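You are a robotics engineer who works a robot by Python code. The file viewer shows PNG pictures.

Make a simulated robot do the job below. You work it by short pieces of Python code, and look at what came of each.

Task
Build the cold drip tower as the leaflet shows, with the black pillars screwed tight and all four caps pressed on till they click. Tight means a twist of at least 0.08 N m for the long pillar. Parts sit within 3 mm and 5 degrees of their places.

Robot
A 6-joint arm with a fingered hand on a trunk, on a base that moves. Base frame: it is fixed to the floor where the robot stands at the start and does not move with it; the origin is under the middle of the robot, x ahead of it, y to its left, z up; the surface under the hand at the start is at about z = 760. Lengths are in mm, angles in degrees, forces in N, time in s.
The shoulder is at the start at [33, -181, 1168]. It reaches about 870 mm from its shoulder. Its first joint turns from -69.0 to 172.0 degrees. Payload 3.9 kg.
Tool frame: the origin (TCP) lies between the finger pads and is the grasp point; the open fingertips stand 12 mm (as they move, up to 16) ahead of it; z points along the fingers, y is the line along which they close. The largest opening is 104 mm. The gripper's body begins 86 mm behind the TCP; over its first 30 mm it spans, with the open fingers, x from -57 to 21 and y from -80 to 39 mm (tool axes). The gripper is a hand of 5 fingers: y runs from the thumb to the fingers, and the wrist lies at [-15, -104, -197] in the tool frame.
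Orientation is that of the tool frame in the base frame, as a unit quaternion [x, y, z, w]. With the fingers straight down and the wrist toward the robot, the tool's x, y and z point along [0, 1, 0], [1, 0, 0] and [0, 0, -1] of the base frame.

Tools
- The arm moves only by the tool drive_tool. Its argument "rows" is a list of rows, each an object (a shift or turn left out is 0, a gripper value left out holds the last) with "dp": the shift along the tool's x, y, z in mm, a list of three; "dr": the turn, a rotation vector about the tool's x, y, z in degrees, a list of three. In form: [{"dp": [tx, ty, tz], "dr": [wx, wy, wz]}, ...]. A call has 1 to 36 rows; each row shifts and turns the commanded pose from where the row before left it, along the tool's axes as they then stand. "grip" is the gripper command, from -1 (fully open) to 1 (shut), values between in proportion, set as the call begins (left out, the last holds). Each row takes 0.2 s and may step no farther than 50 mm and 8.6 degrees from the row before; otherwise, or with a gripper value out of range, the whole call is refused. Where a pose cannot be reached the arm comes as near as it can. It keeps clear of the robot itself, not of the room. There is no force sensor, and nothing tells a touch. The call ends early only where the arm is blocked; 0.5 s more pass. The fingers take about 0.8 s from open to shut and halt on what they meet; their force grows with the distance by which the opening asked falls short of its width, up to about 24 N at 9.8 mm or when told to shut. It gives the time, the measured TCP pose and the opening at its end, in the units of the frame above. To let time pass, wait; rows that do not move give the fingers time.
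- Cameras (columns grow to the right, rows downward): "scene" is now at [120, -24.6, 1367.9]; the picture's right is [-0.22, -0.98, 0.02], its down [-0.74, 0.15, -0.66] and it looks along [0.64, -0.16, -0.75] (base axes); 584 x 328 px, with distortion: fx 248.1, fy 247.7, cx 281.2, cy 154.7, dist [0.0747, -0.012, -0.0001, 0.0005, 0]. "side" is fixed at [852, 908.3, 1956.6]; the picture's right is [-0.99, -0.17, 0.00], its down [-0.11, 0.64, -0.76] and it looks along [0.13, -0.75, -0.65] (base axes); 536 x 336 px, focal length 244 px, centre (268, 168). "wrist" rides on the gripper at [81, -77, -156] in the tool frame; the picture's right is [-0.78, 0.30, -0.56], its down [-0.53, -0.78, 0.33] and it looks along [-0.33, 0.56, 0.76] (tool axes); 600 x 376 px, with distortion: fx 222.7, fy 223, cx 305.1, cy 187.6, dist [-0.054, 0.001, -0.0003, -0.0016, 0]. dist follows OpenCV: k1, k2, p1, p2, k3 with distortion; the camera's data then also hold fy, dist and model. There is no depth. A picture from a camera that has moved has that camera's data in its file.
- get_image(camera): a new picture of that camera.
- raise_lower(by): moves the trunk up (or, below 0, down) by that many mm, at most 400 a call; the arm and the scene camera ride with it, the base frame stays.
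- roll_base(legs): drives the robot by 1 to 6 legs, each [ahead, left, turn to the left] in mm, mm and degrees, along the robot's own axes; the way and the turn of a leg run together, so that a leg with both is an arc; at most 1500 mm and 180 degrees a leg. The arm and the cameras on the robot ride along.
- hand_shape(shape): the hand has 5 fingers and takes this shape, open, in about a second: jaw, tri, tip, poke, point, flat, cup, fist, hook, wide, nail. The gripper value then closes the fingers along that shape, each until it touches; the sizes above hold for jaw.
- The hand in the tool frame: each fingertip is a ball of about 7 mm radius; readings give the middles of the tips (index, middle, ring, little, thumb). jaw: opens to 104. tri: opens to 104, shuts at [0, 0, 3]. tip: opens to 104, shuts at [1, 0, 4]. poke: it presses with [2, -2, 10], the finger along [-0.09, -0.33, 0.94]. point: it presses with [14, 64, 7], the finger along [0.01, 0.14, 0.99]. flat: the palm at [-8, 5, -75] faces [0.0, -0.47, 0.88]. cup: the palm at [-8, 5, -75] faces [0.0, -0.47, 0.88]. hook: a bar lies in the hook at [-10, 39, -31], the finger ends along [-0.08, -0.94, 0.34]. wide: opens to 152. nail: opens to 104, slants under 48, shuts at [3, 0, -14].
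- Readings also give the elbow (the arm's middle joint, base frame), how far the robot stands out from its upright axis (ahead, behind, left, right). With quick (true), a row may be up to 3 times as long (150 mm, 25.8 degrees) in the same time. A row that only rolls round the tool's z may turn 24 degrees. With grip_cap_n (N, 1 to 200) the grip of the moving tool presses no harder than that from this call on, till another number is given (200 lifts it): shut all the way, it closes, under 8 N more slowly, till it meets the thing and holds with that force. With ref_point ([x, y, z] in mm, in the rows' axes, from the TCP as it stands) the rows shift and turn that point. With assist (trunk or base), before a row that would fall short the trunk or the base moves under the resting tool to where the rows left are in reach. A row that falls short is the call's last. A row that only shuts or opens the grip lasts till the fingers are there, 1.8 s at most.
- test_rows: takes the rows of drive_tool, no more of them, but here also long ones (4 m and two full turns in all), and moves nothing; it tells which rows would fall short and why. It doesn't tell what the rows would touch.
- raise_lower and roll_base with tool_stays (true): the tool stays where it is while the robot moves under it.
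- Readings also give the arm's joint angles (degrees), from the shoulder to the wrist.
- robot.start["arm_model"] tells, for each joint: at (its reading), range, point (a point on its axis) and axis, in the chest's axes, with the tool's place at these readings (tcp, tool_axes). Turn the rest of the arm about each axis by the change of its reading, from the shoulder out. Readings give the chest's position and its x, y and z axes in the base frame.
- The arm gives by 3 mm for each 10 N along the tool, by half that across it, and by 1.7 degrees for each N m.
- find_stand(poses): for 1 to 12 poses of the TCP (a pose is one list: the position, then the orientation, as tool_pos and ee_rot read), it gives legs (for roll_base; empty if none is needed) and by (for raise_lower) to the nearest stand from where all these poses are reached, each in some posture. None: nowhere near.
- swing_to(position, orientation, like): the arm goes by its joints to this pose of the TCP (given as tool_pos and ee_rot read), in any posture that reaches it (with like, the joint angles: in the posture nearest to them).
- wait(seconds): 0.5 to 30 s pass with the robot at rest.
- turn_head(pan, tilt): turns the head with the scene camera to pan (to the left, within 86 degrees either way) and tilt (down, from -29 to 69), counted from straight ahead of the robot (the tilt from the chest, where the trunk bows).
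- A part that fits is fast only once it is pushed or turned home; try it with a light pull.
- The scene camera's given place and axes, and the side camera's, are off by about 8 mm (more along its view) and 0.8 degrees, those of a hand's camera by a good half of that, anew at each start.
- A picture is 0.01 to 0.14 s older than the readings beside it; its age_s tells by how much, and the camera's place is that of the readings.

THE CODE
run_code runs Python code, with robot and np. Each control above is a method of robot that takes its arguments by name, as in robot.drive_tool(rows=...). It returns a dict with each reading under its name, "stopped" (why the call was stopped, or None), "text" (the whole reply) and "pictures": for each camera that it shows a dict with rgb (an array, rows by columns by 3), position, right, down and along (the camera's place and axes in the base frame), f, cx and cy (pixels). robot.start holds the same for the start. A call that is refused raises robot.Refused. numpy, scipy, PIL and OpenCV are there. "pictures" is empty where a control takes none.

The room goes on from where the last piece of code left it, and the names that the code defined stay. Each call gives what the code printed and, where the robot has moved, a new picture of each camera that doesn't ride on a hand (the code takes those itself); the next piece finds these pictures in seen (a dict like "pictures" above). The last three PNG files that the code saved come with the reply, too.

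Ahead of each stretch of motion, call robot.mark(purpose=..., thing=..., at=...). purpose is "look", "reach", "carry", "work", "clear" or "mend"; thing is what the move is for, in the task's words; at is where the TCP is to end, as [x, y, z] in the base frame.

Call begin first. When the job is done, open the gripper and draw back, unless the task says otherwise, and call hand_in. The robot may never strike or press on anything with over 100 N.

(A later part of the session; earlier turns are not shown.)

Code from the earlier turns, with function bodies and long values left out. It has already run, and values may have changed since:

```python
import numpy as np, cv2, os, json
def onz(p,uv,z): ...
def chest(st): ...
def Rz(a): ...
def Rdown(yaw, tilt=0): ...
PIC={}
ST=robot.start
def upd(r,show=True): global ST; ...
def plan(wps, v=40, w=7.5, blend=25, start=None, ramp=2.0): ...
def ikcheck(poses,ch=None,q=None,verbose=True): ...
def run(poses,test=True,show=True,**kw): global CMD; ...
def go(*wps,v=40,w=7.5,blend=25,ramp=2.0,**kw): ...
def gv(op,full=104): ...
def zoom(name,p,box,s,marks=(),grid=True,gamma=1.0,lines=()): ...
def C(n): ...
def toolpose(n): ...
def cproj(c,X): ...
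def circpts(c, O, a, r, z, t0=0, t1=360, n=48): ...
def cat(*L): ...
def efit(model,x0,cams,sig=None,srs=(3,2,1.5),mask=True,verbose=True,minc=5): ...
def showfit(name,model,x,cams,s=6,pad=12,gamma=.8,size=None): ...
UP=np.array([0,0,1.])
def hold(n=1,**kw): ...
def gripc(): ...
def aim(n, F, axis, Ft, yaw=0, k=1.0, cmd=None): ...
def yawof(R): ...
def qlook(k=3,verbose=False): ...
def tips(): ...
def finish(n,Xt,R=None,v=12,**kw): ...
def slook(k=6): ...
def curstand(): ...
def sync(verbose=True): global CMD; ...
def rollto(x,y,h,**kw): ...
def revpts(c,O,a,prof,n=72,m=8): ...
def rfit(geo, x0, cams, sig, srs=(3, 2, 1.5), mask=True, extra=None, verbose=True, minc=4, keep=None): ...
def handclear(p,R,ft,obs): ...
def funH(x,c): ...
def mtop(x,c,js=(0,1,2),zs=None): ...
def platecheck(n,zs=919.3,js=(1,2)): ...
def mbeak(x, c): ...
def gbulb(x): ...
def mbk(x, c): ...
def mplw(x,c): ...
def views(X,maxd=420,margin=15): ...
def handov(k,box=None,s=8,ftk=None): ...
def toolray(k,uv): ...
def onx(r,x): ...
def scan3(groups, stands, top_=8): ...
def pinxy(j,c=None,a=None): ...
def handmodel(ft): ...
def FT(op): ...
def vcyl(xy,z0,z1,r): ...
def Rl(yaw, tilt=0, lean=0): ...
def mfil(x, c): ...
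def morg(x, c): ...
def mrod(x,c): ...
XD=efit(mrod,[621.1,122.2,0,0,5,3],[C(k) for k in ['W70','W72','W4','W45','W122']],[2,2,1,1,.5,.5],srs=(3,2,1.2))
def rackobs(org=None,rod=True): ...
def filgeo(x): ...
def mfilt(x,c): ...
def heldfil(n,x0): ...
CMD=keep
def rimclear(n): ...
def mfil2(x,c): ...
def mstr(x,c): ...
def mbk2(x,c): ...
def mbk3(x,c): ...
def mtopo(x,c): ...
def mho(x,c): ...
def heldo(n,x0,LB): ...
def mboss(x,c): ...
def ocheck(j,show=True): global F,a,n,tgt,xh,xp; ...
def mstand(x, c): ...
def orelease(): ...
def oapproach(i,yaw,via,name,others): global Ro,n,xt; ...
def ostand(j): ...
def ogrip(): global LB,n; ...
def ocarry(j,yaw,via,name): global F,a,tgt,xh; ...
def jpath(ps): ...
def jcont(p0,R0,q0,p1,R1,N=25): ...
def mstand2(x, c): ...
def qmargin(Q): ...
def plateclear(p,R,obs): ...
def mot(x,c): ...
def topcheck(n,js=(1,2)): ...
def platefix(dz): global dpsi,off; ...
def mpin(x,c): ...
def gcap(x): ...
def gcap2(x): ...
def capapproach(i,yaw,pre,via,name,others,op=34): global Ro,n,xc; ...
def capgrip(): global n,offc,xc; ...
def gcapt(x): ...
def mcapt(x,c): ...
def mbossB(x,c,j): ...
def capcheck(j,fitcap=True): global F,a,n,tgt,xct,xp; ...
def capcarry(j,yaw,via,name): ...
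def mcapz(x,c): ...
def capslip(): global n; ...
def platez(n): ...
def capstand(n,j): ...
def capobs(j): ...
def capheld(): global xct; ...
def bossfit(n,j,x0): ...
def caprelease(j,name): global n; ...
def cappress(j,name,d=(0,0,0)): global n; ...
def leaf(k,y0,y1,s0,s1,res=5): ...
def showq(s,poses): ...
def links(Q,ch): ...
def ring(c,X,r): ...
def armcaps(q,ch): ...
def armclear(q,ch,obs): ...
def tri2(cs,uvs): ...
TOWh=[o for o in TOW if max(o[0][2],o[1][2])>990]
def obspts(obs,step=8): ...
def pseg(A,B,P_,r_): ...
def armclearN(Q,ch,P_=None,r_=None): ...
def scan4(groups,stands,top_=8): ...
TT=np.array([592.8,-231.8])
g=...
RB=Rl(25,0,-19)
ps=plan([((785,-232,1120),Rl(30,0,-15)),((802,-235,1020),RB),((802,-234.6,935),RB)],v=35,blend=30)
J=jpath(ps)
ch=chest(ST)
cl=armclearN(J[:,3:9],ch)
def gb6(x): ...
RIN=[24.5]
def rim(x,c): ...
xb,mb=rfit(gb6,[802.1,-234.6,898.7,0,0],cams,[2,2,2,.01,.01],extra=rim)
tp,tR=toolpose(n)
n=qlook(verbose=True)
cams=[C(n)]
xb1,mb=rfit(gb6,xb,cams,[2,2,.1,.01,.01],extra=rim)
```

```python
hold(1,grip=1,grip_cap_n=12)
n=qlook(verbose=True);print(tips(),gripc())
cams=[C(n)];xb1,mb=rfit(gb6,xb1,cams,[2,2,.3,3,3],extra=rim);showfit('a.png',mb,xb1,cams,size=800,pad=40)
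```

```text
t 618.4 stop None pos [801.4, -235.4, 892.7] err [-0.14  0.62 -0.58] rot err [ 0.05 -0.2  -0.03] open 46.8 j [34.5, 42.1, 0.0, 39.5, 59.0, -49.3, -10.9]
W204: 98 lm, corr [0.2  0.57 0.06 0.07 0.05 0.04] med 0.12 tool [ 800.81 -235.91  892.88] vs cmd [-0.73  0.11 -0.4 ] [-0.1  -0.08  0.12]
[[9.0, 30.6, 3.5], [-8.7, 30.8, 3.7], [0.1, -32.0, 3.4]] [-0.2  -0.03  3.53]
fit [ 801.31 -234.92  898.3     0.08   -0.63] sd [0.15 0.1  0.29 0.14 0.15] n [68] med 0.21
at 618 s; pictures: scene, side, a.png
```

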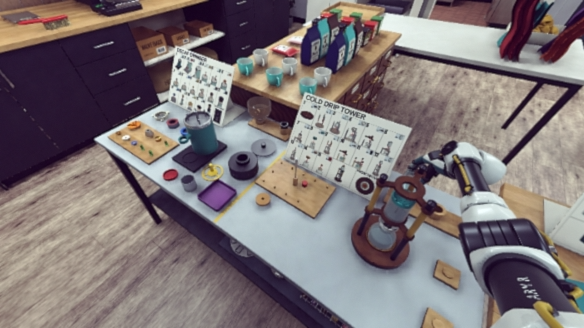

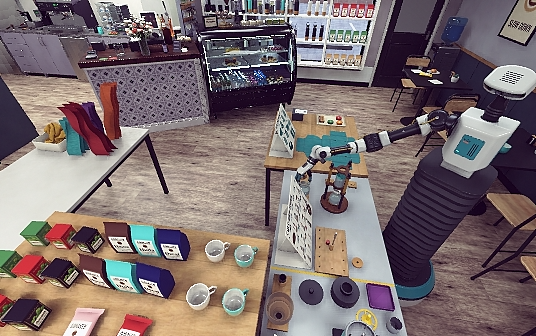

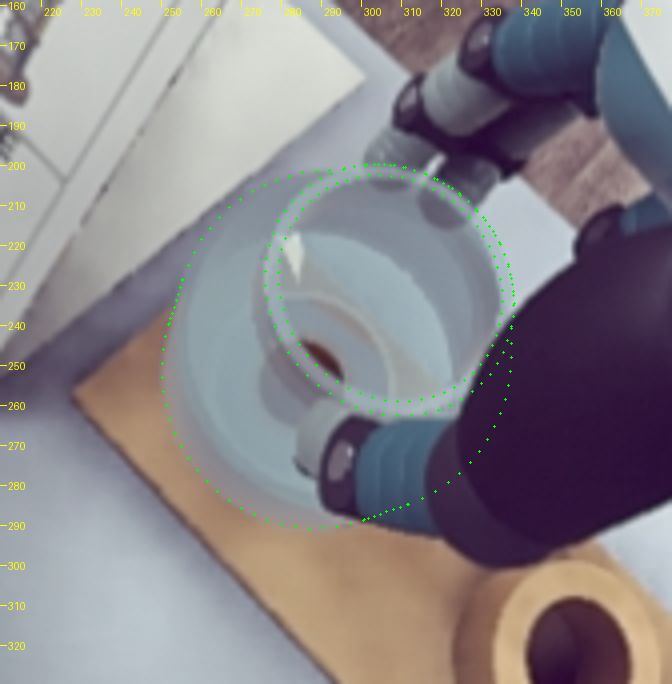

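```python
tp,tR=toolpose(n);BT=(tR.T@(xb1[:3]-tp),tR.T@gb6(xb1)[1]);print(BT)
robot.mark(purpose='carry',thing='glass bulb',at=[592.8,-231.8,1141])
go((CMD[0]+[0,0,62],CMD[1]),v=11)
n=qlook(verbose=True);print(tips())
def heldbulb(n,show='a.png'):
    global BT
    tp,tR=toolpose(n);a=tR@BT[1];x0=[*(tp+tR@BT[0]),*np.degrees(a[:2]/a[2])];cams=[C(n)]
    x,m=rfit(gb6,x0,cams,[1.5,1.5,1.5,2,2],extra=rim);BT=(tR.T@(x[:3]-tp),tR.T@gb6(x)[1]);print('in tool',BT[0],BT[1].round(3))
    if show: showfit(show,m,x,cams,size=800,pad=40)
    return x
xb1=heldbulb(n)
ps=plan([((800,-236,1120),RB),((792,-232,1222),RB)],v=35,blend=30);print(jpath(ps).round(0))
```

```text
(array([ 2.4 ,  0.88, -4.91]), array([ 0.31, -0.  , -0.95]))
t 621.0 stop None pos [801.9, -235.3, 955.0] err [ 0.36  0.72 -0.28] rot err [ 0.05 -0.2  -0.03] open 46.8 j [27.6, 47.2, 0.0, 57.0, 57.8, -55.7, 2.7]
W205: 131 lm, corr [ 0.44 -1.04 -0.04 -0.08  0.03 -0.  ] med 0.11 tool [ 800.96 -235.86  955.2 ] vs cmd [-0.58  0.16 -0.08] [-0.07 -0.08  0.1 ]
[[9.0, 30.6, 3.5], [-8.7, 30.8, 3.7], [0.1, -32.0, 3.4]]
fit [ 800.94 -235.12  961.94    0.2    -0.6 ] sd [0.35 0.17 0.83 0.19 0.16] n [65] med 0.19
in tool [ 2.82  0.29 -6.15] [ 0.31 -0.   -0.95]
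[[ 801. -236.  968.   28.   48.   57.   58.  -57.    3.    0.]
 [ 801. -236.  993.   27.   50.   62.   59.  -59.    6.    0.]
 [ 801. -236. 1025.   27.   52.   66.   59.  -62.   10.    0.]
 [ 801. -236. 1057.   28.   55.   69.   60.  -65.   13.    0.]
 [ 800. -236. 1089.   30.   56.   71.   60.  -69.   15.    0.]
 [ 799. -236. 1121.   32.   58.   73.   60.  -72.   16.    0.]
 [ 797. -235. 1152.   35.   59.   74.   60.  -76.   17.    0.]
 [ 795. -233. 1184.   40.   59.   75.   59.  -81.   18.    0.]
 [ 793. -232. 1209.   44.   58.   75.   58.  -85.   18.    0.]
 [ 792. -232. 1222.   46.   58.   75.   57.  -87.   18.    0.]]
at 621 s; pictures: scene, side, a.png
```

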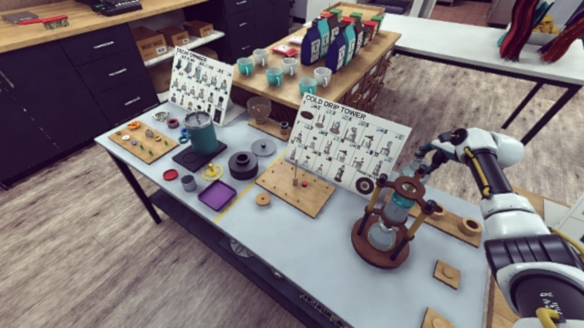

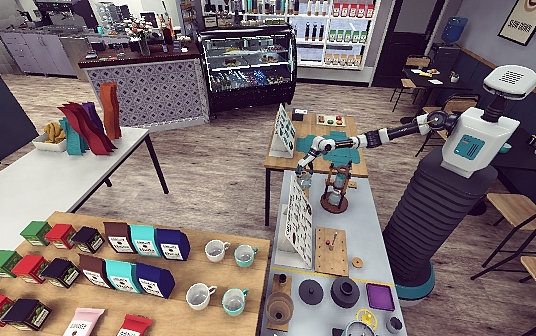

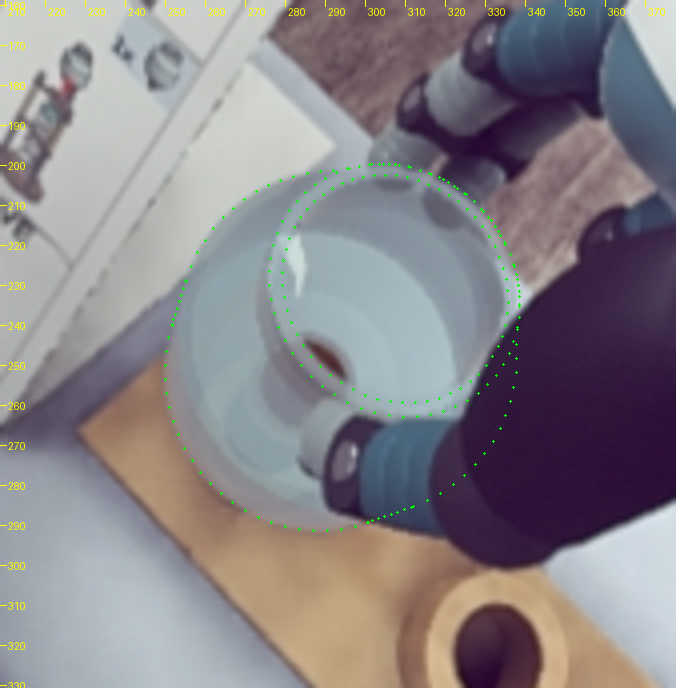

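```python
run(ps);assert 44<ST['opening']<49
n=qlook(verbose=True);xb1=heldbulb(n,'b.png')
s_=slook();c=C(s_);uv=cproj(c,np.array([xb1[:3]-[0,0,60]]))[0].astype(int);O,a,prof=gb6(xb1)
zoom('a.png',PIC[s_],(uv[0]-40,uv[1]-40,uv[0]+40,uv[1]+40),12,lines=[cproj(c,revpts(c,O,a,prof,36,4)[0])],marks=cproj(c,np.array([O-a*z for z in(92,102,112,122,132)])))
```

```text
t 623.6 stop None pos [791.5, -232.2, 1223.2] err [-0.5 -0.2  1.2] rot err [-0.14 -0.08  0.  ] open 46.7 j [45.5, 58.1, 0.0, 76.7, 56.8, -87.1, 19.4]
W206: 148 lm, corr [ 0.51 -0.28 -0.4  -0.07  0.06  0.04] med 0.11 tool [ 791.03 -232.81 1223.38] vs cmd [-0.97 -0.81  1.38] [-0.13 -0.05  0.08]
fit [ 791.11 -231.99 1229.84    0.49   -0.99] sd [0.32 0.16 0.78 0.17 0.14] n [67] med 0.11
in tool [ 2.77  0.42 -5.89] [ 0.3   0.   -0.95]
at 624 s; pictures: scene, side, b.png, a.png
```

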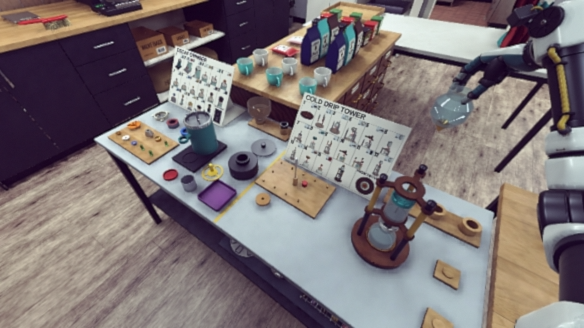

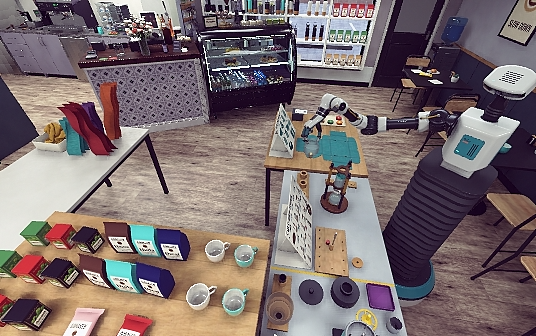

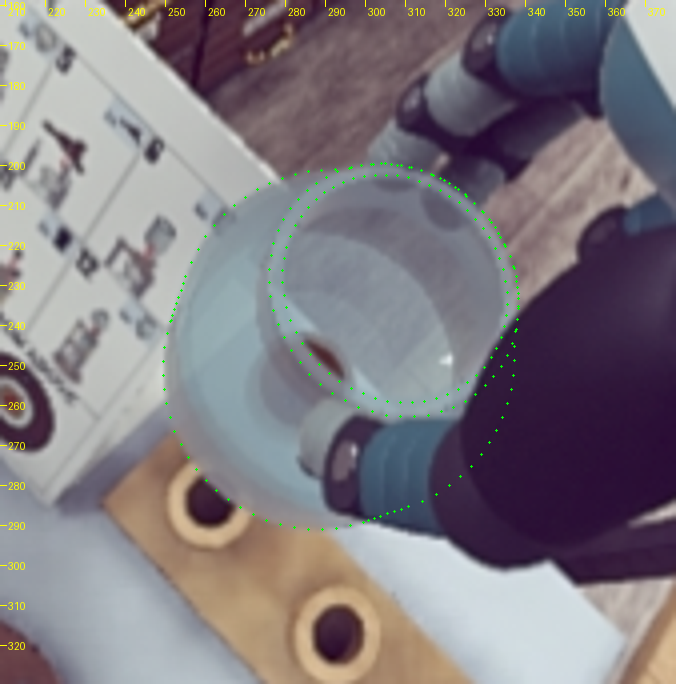

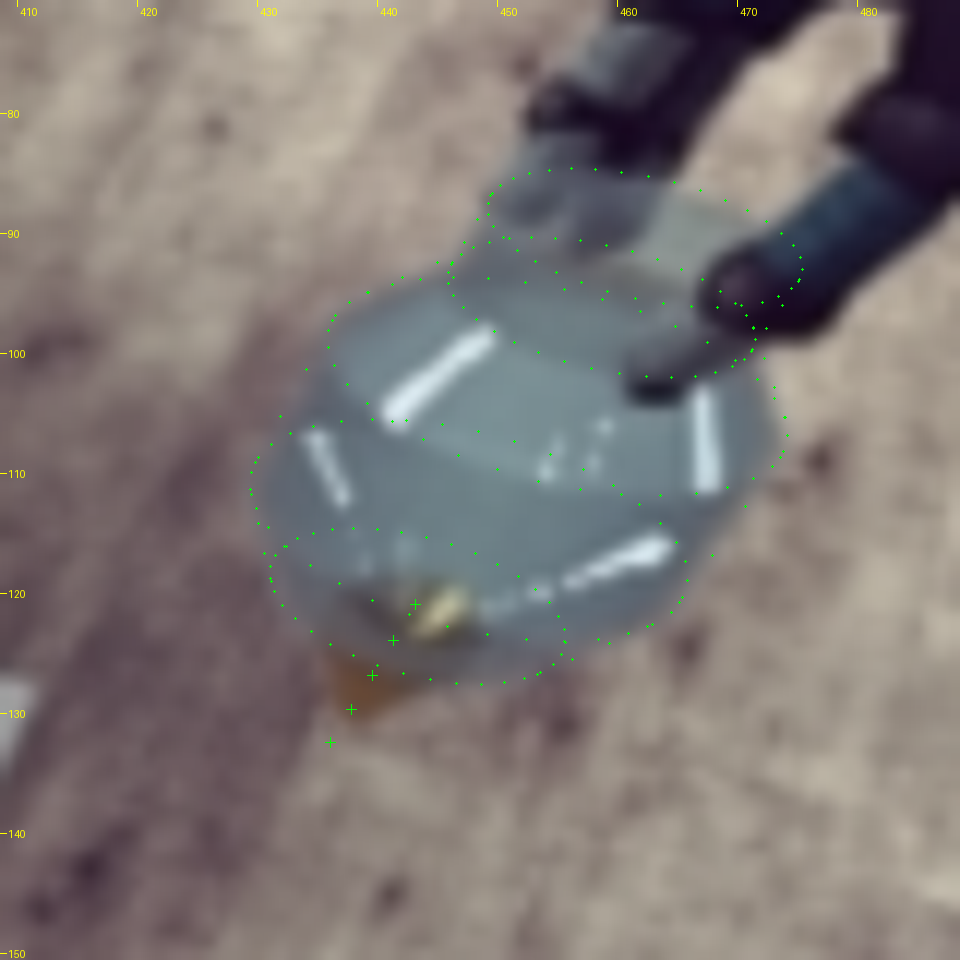

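```python
s0=curstand();sts=[]
for h in(5,7,9,11):
    d=Rz(h-s0[2])@(CMD[0]-[s0[0],s0[1],0]);sts.append((round(min(TT[0]-d[0],22)),round(TT[1]-1-d[1]),h,0));print(h,TT-d[:2],yawof(Rz(h-s0[2])@CMD[1]))
g[0]=('bulb',[(*TT,1140),(*TT,1195)],[(y,0,-19) for y in range(-25,10,5)])
res=scan4(g,sts,8)
```

```text
5 [ 28.88 309.49] -20.000000000000007
7 [ 10.34 289.48] -18.000000000000004
9 [ -7.5  268.83] -16.0
11 [-24.61 247.58] -13.999999999999998
13 8 (22, 308, 5, 0) bulb:26@(-5, 0, -19) rod0:13@(-10, 0, 0) rod-20:18@(-25, 0, -20) rod+20:15@(20, 0, 20) top:23@(-10, 0, 0) rodpick:27@(55, 0, 0) lidpick:20@(100, 0, 0) cap:30@(25, 0, 0)
12 8 (10, 288, 7, 0) bulb:24@(0, 0, -19) rod0:12@(-10, 0, 0) rod-20:18@(-25, 0, -20) rod+20:15@(20, 0, 20) top:23@(-10, 0, 0) rodpick:28@(55, 0, 0) lidpick:22@(115, 0, 0) cap:31@(25, 0, 0)
12 8 (-8, 268, 9, 0) bulb:25@(0, 0, -19) rod0:12@(-10, 0, 0) rod-20:18@(-25, 0, -20) rod+20:15@(20, 0, 20) top:23@(5, 0, 0) rodpick:30@(55, 0, 0) lidpick:25@(115, 0, 0) cap:27@(10, 0, 0)
12 8 (-25, 247, 11, 0) bulb:24@(0, 0, -19) rod0:12@(-10, 0, 0) rod-20:18@(-25, 0, -20) rod+20:15@(20, 0, 20) top:23@(5, 0, 0) rodpick:32@(55, 0, 0) lidpick:23@(100, 0, 0) cap:15@(-5, 0, 0)
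at 624 s; pictures: none, as the robot has not moved
```

```python
D=seen['side'];print(onz(D,np.array([[482,267.],[471,278],[520,280]]),0).round(0),onz(D,np.array([[493,200.],[520,257]]),460).round(0))
feet=onz(D,np.array([[482,267.],[471,278],[520,280]]),0);assert feet[:,0].max()<-400
robot.mark(purpose='carry',thing='glass bulb',at=[592.8,-231.8,1141])
rollto(10,288,7);assert 44<ST['opening']<49
n=qlook(verbose=True);xb1=heldbulb(n,'b.png')
zoom('a.png',PIC[n],(0,0,600,376),2,grid=False)
```

```text
[[-742. -410.    0.]
 [-609. -292.   -0.]
 [-990. -342.    0.]] [[-738. -749.  460.]
 [-650. -219.  460.]]
stand [10.4, 293.7, 7.4] stop None tool [596.6, -222.2, 1222.8] open 46.8
W207: 150 lm, corr [-0.53 -0.57  0.96  0.07  0.08 -0.02] med 0.09 tool [ 595.36 -223.25 1223.28] vs cmd [-0.94  0.12  0.47] [-0.01  0.15  0.05]
fit [ 596.16 -222.76 1229.01   -0.6    -1.98] sd [0.33 0.11 0.75 0.17 0.13] n [71] med 0.16
in tool [ 2.51  0.61 -5.19] [ 0.29  0.   -0.96]
at 627 s; pictures: scene, side, b.png, a.png
```

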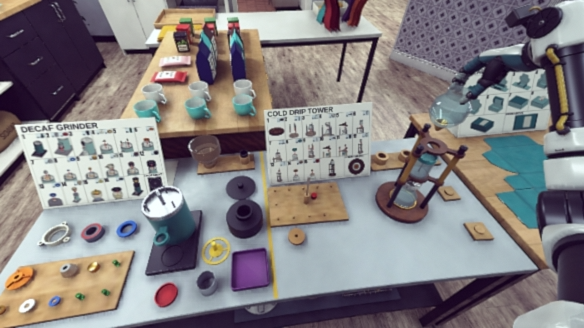

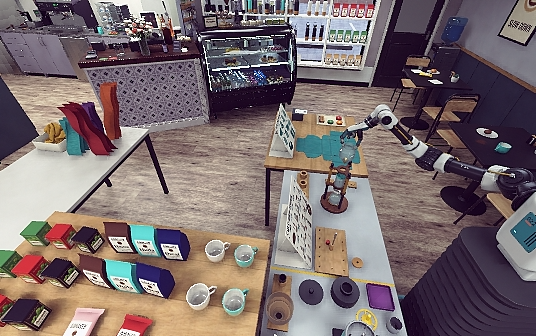

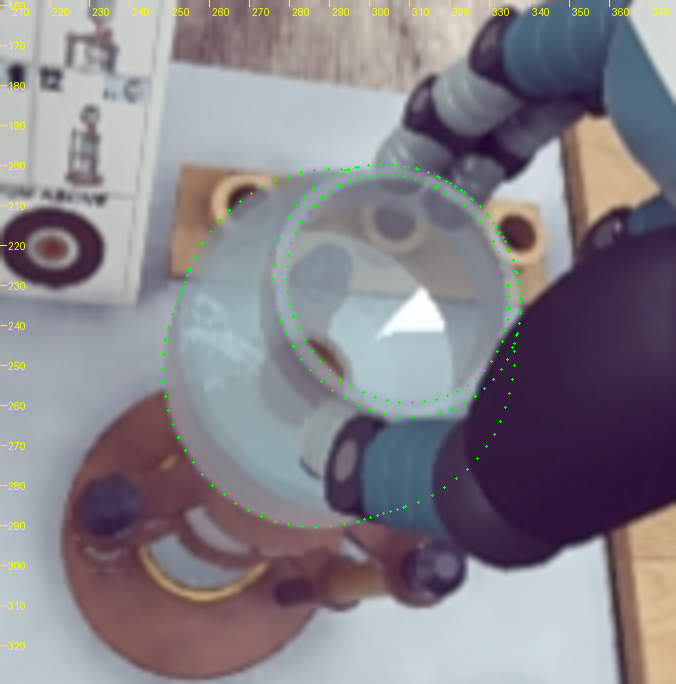

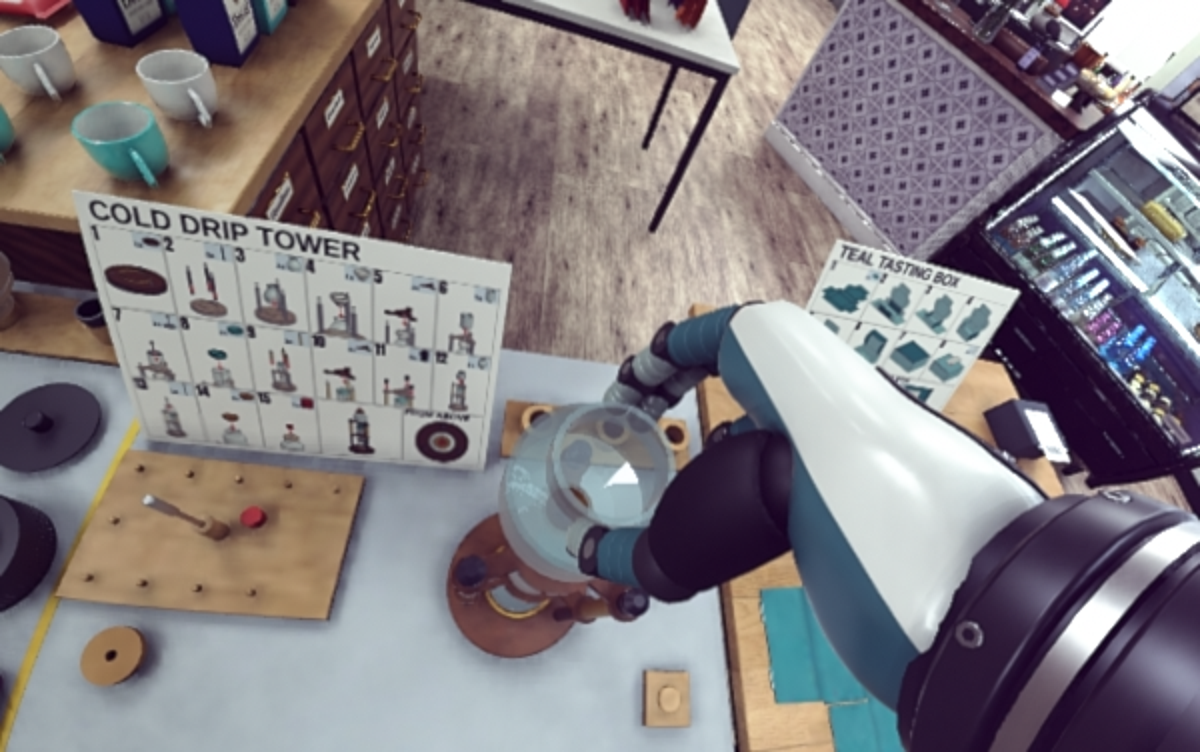

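```python
O,a,_=gb6(xb1);F=O-91.8*a
p,R=aim(n,F,a,[*TT,1054.6+22]);print(p,yawof(R))
ps=plan([(p+[0,0,25],R),(p,R)],v=14,w=3,blend=8);ikcheck(ps);run(ps)
n=qlook(verbose=True);xb1=heldbulb(n,'b.png');O,a,_=gb6(xb1);F=O-91.8*a;print('F',F)
s_=slook();c=C(s_);uv=cproj(c,np.array([xb1[:3]-[0,0,70]]))[0].astype(int)
zoom('a.png',PIC[s_],(uv[0]-40,uv[1]-40,uv[0]+40,uv[1]+40),12,lines=[cproj(c,revpts(c,*gb6(xb1),36,4)[0]),cproj(c,circpts(c,np.r_[TT,1054.6],UP,15.9,0,0,360,24)[0])])
```

```text
[ 592.89 -232.61 1162.24] -17.43249325619983
ik worst 0.03 margin 29.0 end [ 35.  60.  77.  59. -78.  19.]
t 628.9 stop None pos [593.0, -233.0, 1161.9] err [ 0.11 -0.39 -0.34] rot err [-0.01  0.12  0.07] open 46.4 j [34.3, 60.3, 0.0, 78.0, 59.2, -77.7, 19.4]
W208: 152 lm, corr [ 0.28 -0.55 -0.01 -0.01 -0.03 -0.06] med 0.07 tool [ 591.23 -233.05 1162.64] vs cmd [-1.66 -0.44  0.4 ] [0.01 0.09 0.04]
fit [ 592.28 -232.51 1168.07    0.11   -0.26] sd [0.33 0.13 0.75 0.18 0.12] n [70] med 0.16
in tool [ 2.36  0.85 -4.95] [ 0.29  0.01 -0.96]
F [ 592.11 -232.09 1076.27]
at 629 s; pictures: scene, side, b.png, a.png
```

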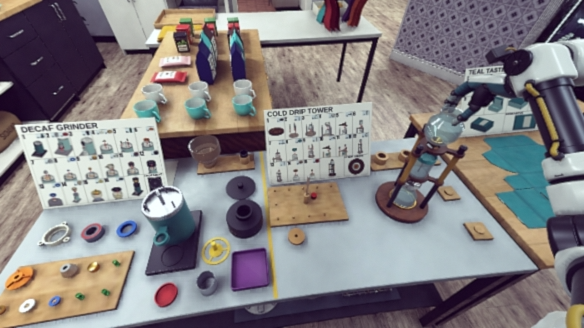

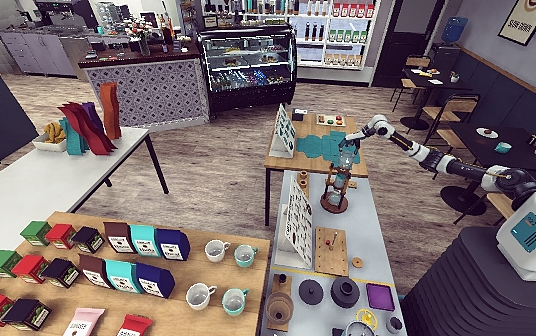

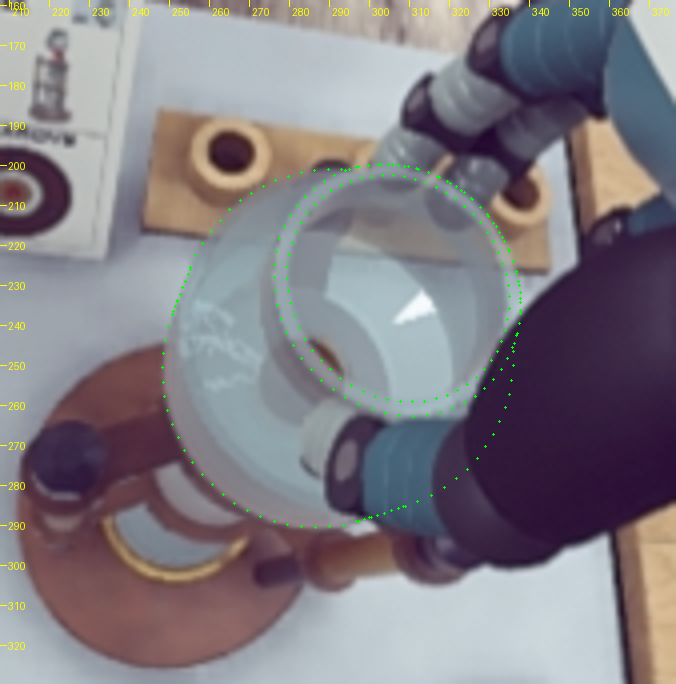

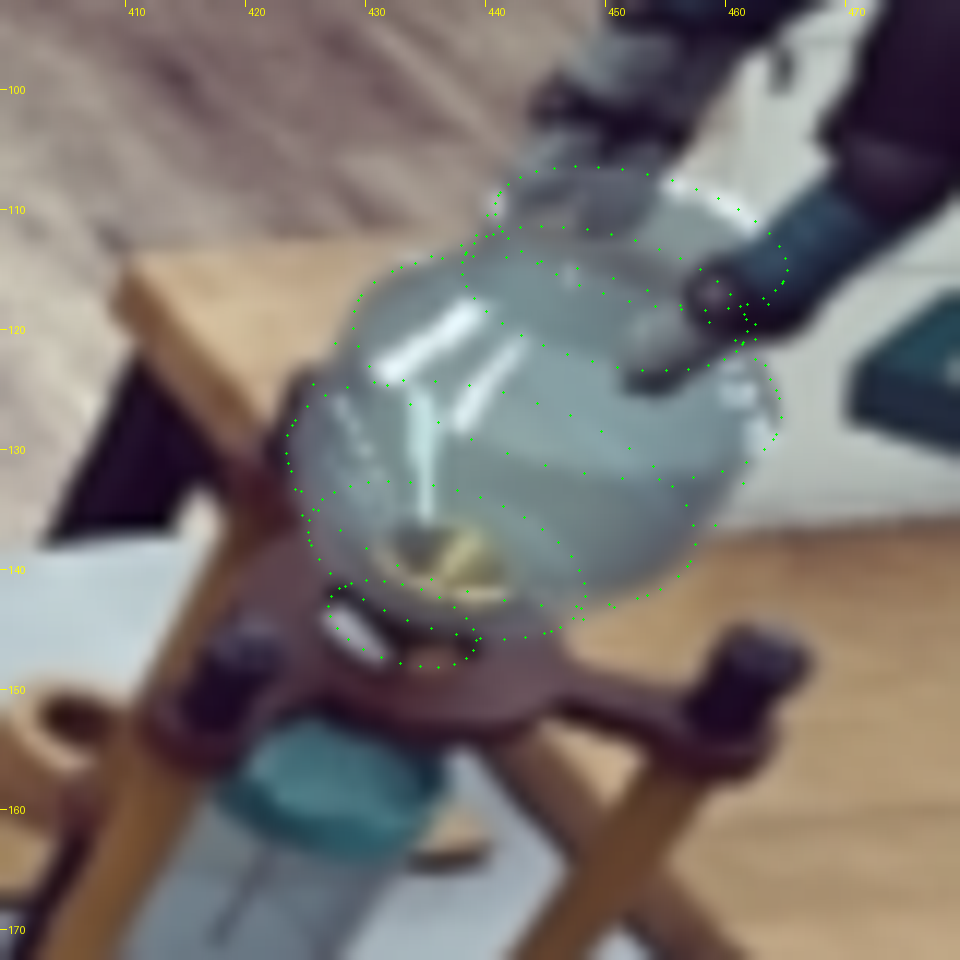

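```python
p,R=aim(n,F,a,[*TT,1054.5-.8],k=.7)
go((p+[0,0,14],R),(p,R),v=6,blend=3)
n=qlook(verbose=True);xb1=heldbulb(n,'b.png');O,a,_=gb6(xb1);F=O-91.8*a;print('F',F)
s_=slook();c=C(s_)
zoom('a.png',PIC[s_],(uv[0]-40,uv[1]-40,uv[0]+40,uv[1]+40),12,lines=[cproj(c,revpts(c,*gb6([*TT,1146.3,0,0]),36,4)[0])])
```

```text
t 630.9 stop None pos [594.6, -231.8, 1140.3] err [1.13 0.23 0.63] rot err [ 0.22 -0.05  0.04] open 46.4 j [31.4, 59.9, 0.0, 77.8, 59.4, -74.6, 19.3]
W209: 147 lm, corr [-0.56  0.05  0.84  0.07  0.06  0.04] med 0.07 tool [ 592.59 -232.29 1140.98] vs cmd [-0.88 -0.26  1.31] [0.21 0.07 0.06]
fit [ 592.88 -231.54 1148.74   -0.04   -0.56] sd [0.34 0.13 0.73 0.15 0.11] n [72] med 0.18
in tool [ 3.02  0.08 -7.19] [ 0.28  0.01 -0.96]
F [ 592.95 -230.64 1056.94]
at 631 s; pictures: scene, side, b.png, a.png
```

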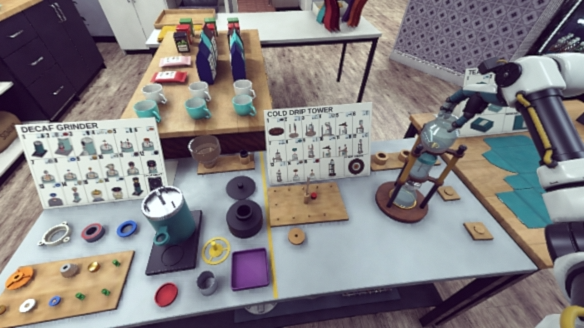

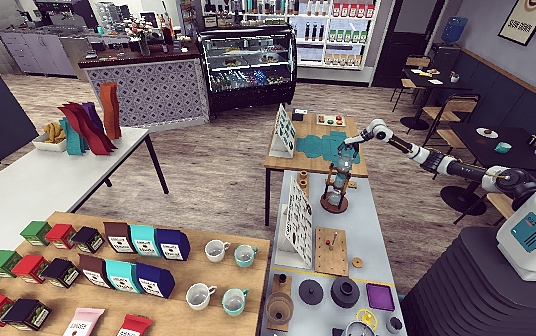

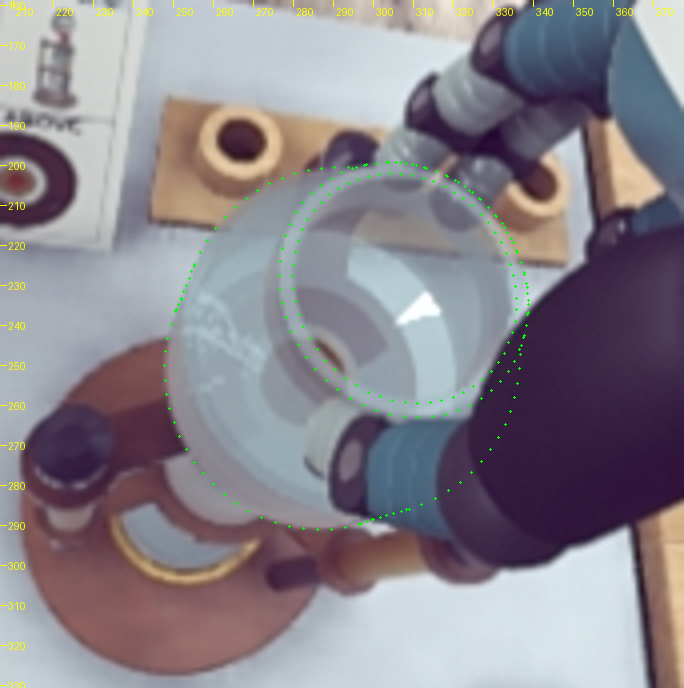

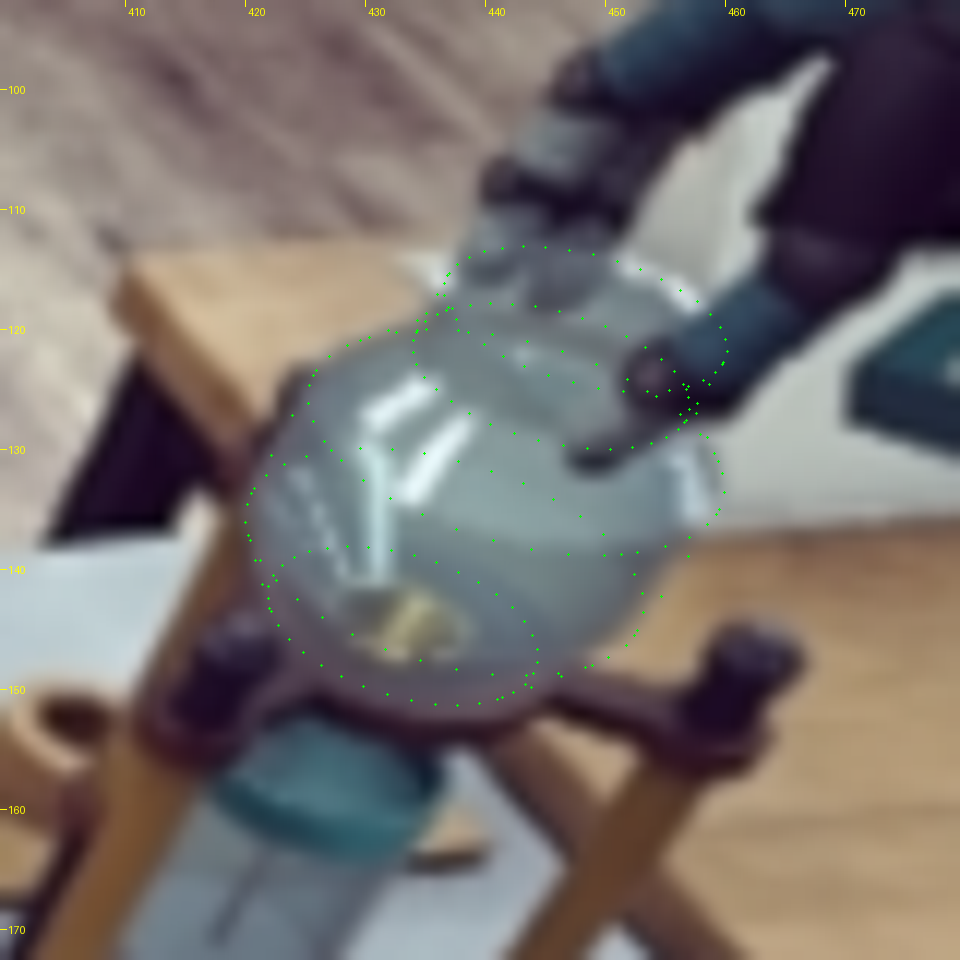

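```python
robot.mark(purpose='clear',thing='glass bulb',at=[593,-232,1190])
hold(1,grip=gv(72),grip_cap_n=12)
n=qlook(verbose=True);cams=[C(n)]
xb2,m=rfit(gb6,[*TT,1147,0,0],cams,[2,2,3,2,2],extra=rim);showfit('b.png',m,xb2,cams,size=800,pad=40)
```

```text
t 632.5 stop None pos [593.9, -231.2, 1138.2] err [ 0.43  0.83 -1.47] rot err [0.31 0.01 0.05] open 72.2 j [31.3, 59.7, 0.0, 77.6, 59.3, -74.5, 19.1]
W210: 148 lm, corr [-0.25  0.11  1.11  0.07  0.05  0.03] med 0.07 tool [ 592.68 -232.38 1138.66] vs cmd [-0.79 -0.34 -1.01] [0.25 0.12 0.08]
fit [ 591.41 -232.14 1149.36   -0.53   -0.47] sd [0.43 0.17 0.97 0.17 0.13] n [68] med 0.18
at 632 s; pictures: scene, side, b.png
```

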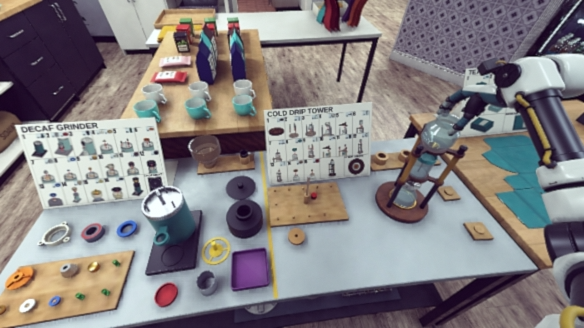

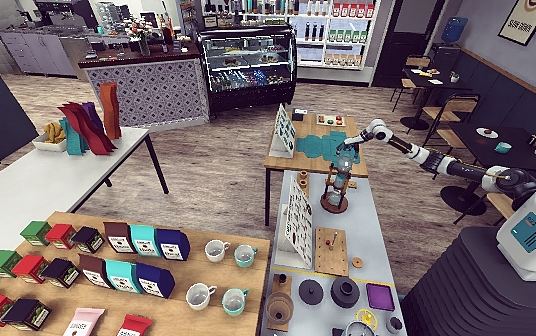

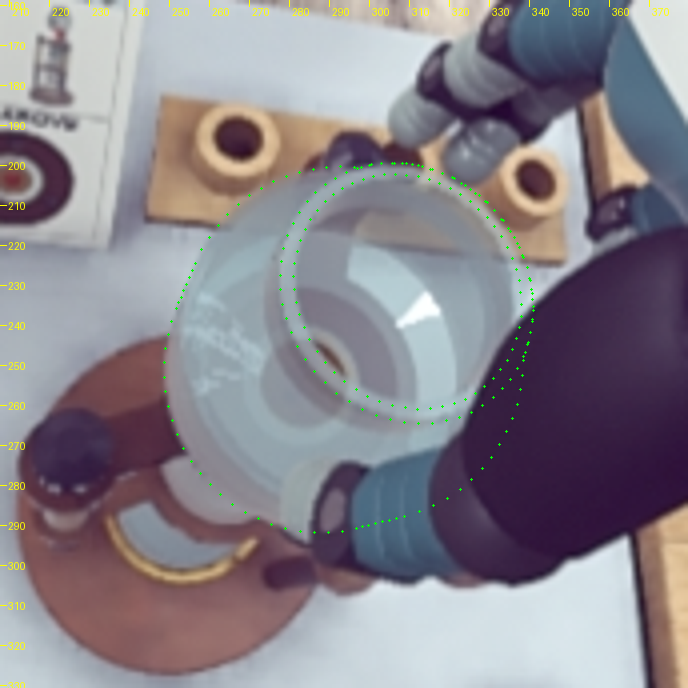

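```python
go((CMD[0]+[0,0,26],CMD[1]),(CMD[0]+[0,22,55],Rl(-8,0,-8)),v=22,blend=10)
robot.mark(purpose='reach',thing='valve rod',at=[620.4,122.3,912])
upd(robot.hand_shape(shape='tip'));print(ST['fingertips']);sync()
n=qlook(verbose=True);s_=slook();cams=[C(n),C('W210'),C(s_)]
xb2,m=rfit(gb6,[*TT,1147,0,0],cams,[2,2,3,2,2],extra=rim);showfit('b.png',m,xb2,cams,size=600,pad=15)
```

```text
t 633.9 stop None pos [593.4, -209.7, 1192.7] err [-0.07  0.33 -1.97] rot err [ 0.23  0.3  -0.03] open 72.2 j [42.8, 54.8, 0.0, 80.1, 51.5, -89.1, 9.1]
t 634.8 stop None pos [593.2, -210.1, 1192.7] q [0.753, 0.654, 0.053, -0.049] open 95.9 j [42.8, 54.8, 0.0, 80.1, 51.5, -89.1, 9.1]
[[0.5, 56.2, 2.9], [-8.7, -3.9, -46.4], [-25.3, -6.9, -57.0], [-36.5, -8.1, -62.0], [-0.1, -59.0, 1.7]]
cmd [ 593.01 -210.24 1193.87] yaw -8.0 vs mine [-0.46 -0.2  -0.81] [ 0.01  0.02 -0.  ] vs reading [-0.19 -0.14  1.17] [-0.3  -0.2   0.03]
W211: 150 lm, corr [ 0.01 -1.37  0.03 -0.01 -0.01 -0.03] med 0.07 tool [ 591.86 -209.7  1193.75] vs cmd [-1.15  0.53 -0.11] [0.26 0.33 0.04]
fit [ 593.85 -233.27 1143.26   -0.32   -1.21] sd [0.12 0.07 0.14 0.11 0.08] n [54, 68, 261] med 0.31
at 638 s; pictures: scene, side, b.png
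```

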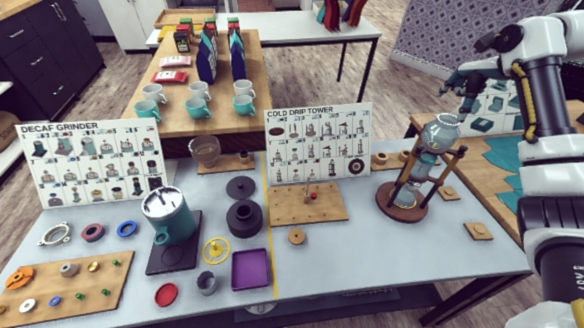

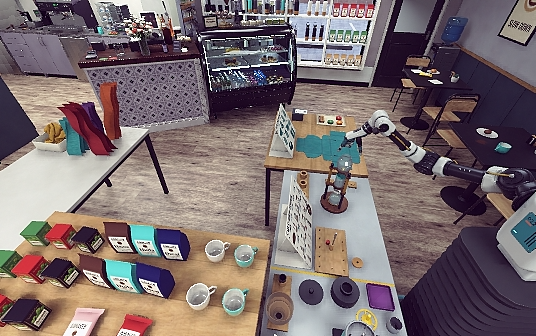

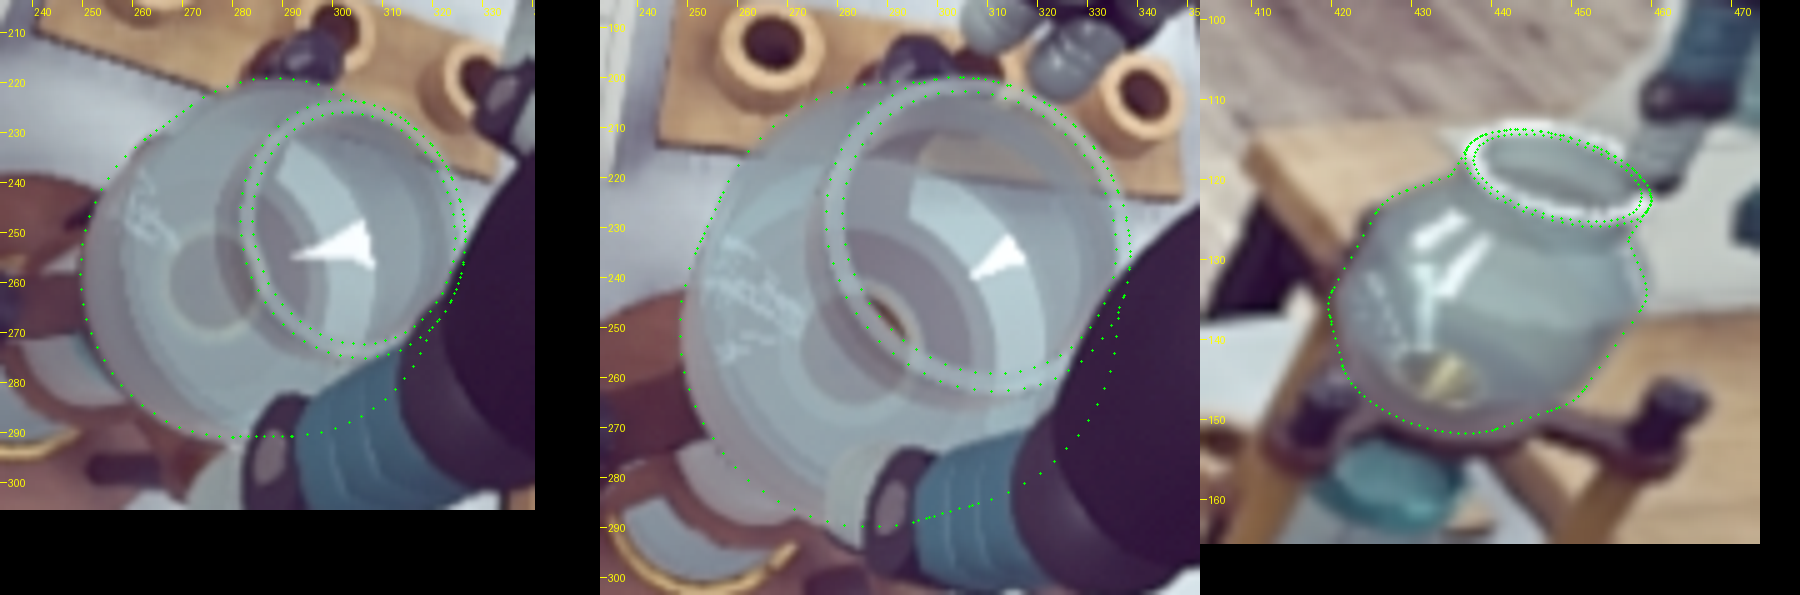

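```python
cams=[C(n),C('W210')]
xb2,m=rfit(gb6,[*TT,1146,0,0],cams,[2,2,3,2,2],extra=rim)
xb3,m=rfit(gb6,[*TT,1146,0,0],cams,[2,2,3,.01,.01],extra=rim)
def mhold(x,c): return cat(circpts(c,np.array(x[:3]),UP,x[3],0,0,360,48),circpts(c,np.array(x[:3]),UP,x[4],0,0,360,48))
ch_=[C(k) for k in('W208','W209','W210','W206')]
xh=efit(mhold,[802,-234.7,806,13.5,22.5],ch_,[2,2,3,2,2]);showfit('a.png',mhold,xh,ch_,size=500)
zoom('b.png',PIC[n],(0,0,600,376),2,grid=False)
```

```text
fit [ 592.75 -232.75 1145.63   -0.81   -0.9 ] sd [0.23 0.12 0.52 0.12 0.09] n [53, 68] med 0.19
fit [ 592.16 -231.94 1148.72   -0.     -0.01] sd [0.15 0.07 0.43 0.01 0.01] n [50, 70] med 0.27
fit [ 801.52 -234.42  806.85   16.     16.01] sd [0.19 0.07 0.4  0.07 0.07] n [96, 96, 96, 66] med 0.05
at 638 s; pictures: a.png, b.png
```

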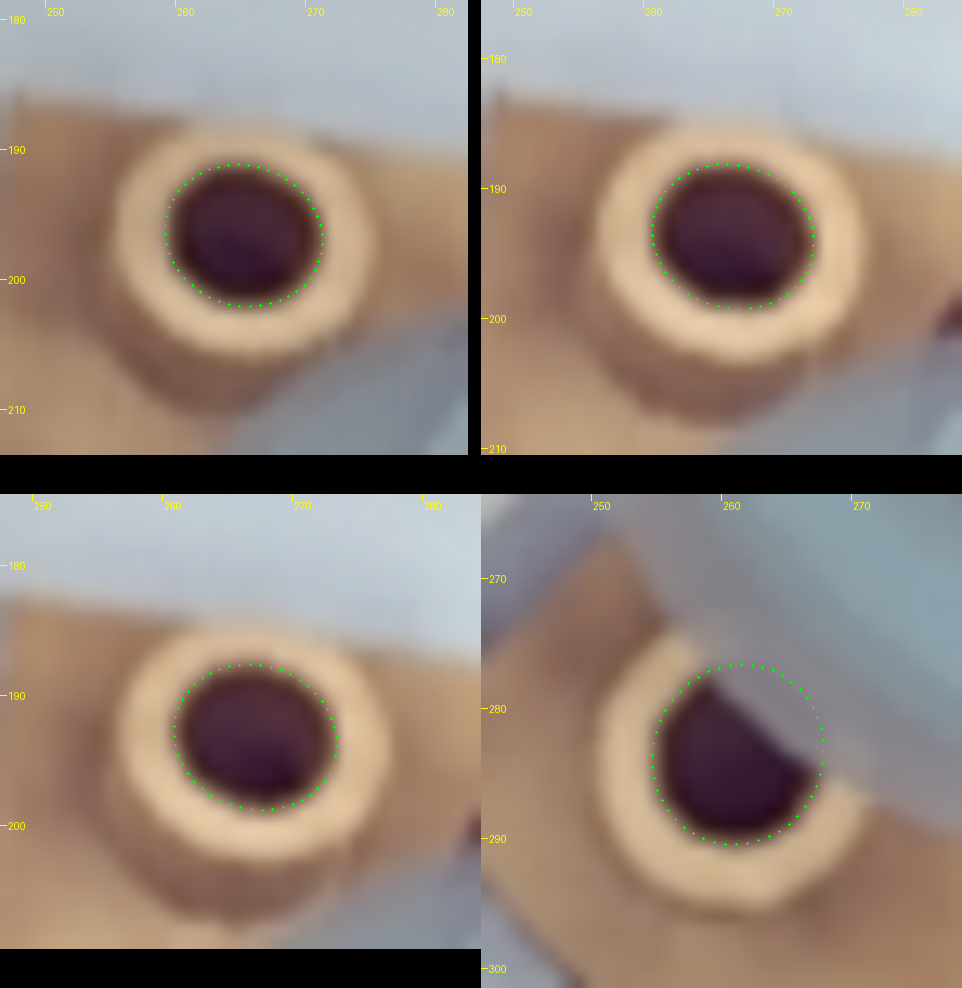

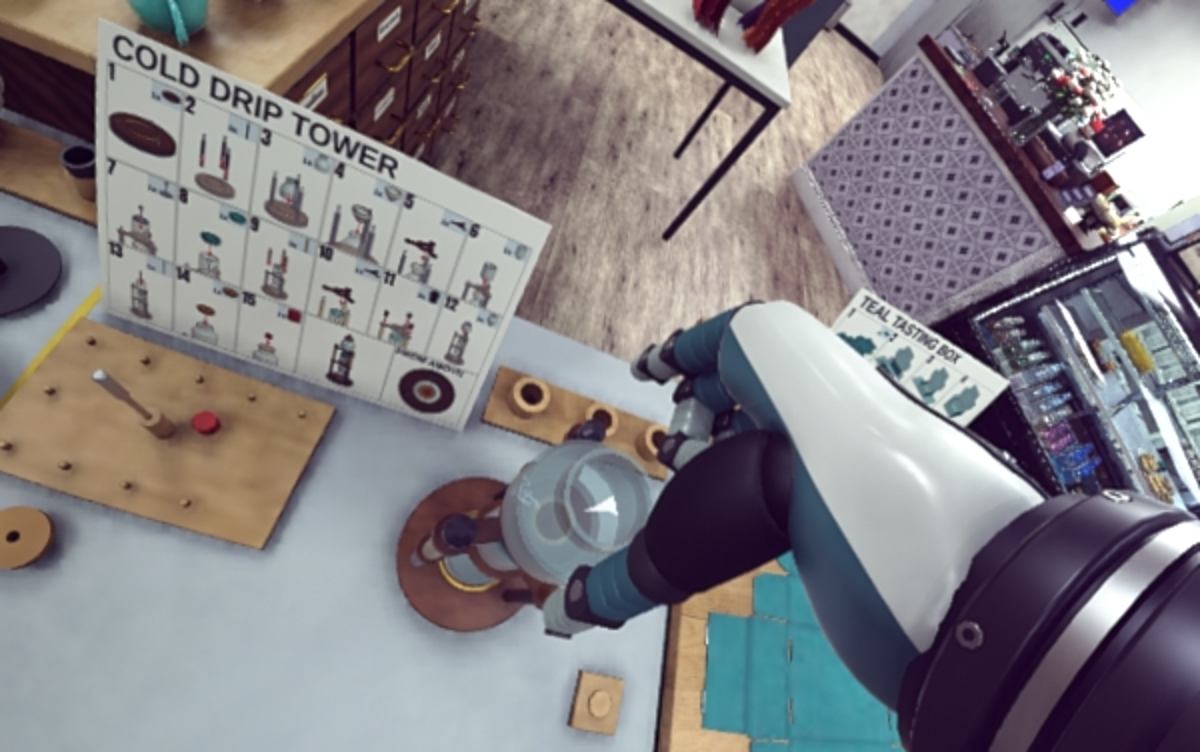

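```python
BULB=[vcyl(TT,1060,1135,42),vcyl(TT,1120,1160,28)]
RR=Rdown(50)
for wps in ([((605,-90,1170),Rdown(12)),((620,90,1010),Rdown(46)),((620.4,122.3,945),RR)],):
    ps=plan(wps,v=45,blend=35);J=jpath(ps);print(J.round(0));print([round(handclear(p,R,FT(60),TOWh+BULB+rackobs([]))[0]) for p,R in ps])
    OP2,OR2=obspts(TOWh+BULB);print(armclearN(J[:,3:9],chest(ST),OP2,OR2).round(0))
```

```text
[[ 595. -194. 1191.   42.   54.   81.   51.  -89.    7.    0.]
 [ 598. -163. 1184.   41.   51.   85.   50.  -90.    5.    0.]
 [ 602. -123. 1177.   41.   47.   89.   48.  -93.    2.    0.]
 [ 605.  -86. 1163.   40.   42.   92.   45.  -95.   -3.    0.]
 [ 608.  -53. 1137.   38.   38.   93.   45.  -94.   -7.    0.]
 [ 611.  -21. 1109.   37.   33.   93.   44.  -93.  -12.    0.]
 [ 613.   11. 1081.   36.   29.   91.   43.  -92.  -18.    0.]
 [ 616.   42. 1052.   35.   24.   89.   41.  -91.  -24.    0.]
 [ 619.   74. 1024.   35.   19.   86.   40.  -90.  -31.    0.]
 [ 620.   99.  990.   35.   16.   81.   38.  -87.  -37.    0.]
 [ 620.  115.  960.   34.   13.   78.   37.  -84.  -41.    0.]
 [ 620.  122.  945.   34.   12.   75.   36.  -82.  -43.    0.]]
[24, 44, 64, 90, 102, 120, 142, 131, 95, 61, 38, 32]
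[107. 106. 112. 121. 123. 130. 142. 149. 160. 163. 162. 164.]
at 638 s; pictures: none, as the robot has not moved
```

```python
run(ps,grip=gv(32),grip_cap_n=6)
n=qlook(verbose=True);print(ST['fingertips'])
xd=efit(mrod,XD,[C(n)],[1.5,1.5,.3,.3,.1,.1]);showfit('b.png',mrod,xd,[C(n)],size=700,pad=40)
zoom('a.png',PIC[n],(0,0,600,376),2,grid=False)
```

```text
t 642.9 stop None pos [620.8, 119.1, 945.7] err [ 0.4 -3.2  0.7] rot err [ 0.08  0.22 -0.13] open 32.9 j [33.7, 12.1, 0.0, 75.8, 36.3, -82.9, -42.7]
W212: 31 lm, corr [-0.2  -0.22  0.21 -0.04  0.    0.  ] med 0.08 tool [620.48 118.36 945.57] vs cmd [ 0.08 -3.94  0.57] [-0.09  0.17 -0.05]
[[-0.4, 22.4, 5.2], [-8.8, -3.9, -47.3], [-25.3, -6.9, -57.0], [-35.4, -7.8, -62.4], [0.1, -24.2, 3.2]]
fit [621.2  122.11  -0.03  -0.05   4.83   2.83] sd [1.31 0.12 0.3  0.13 0.07 0.07] n [36] med 0.07
at 643 s; pictures: scene, side, b.png, a.png
```

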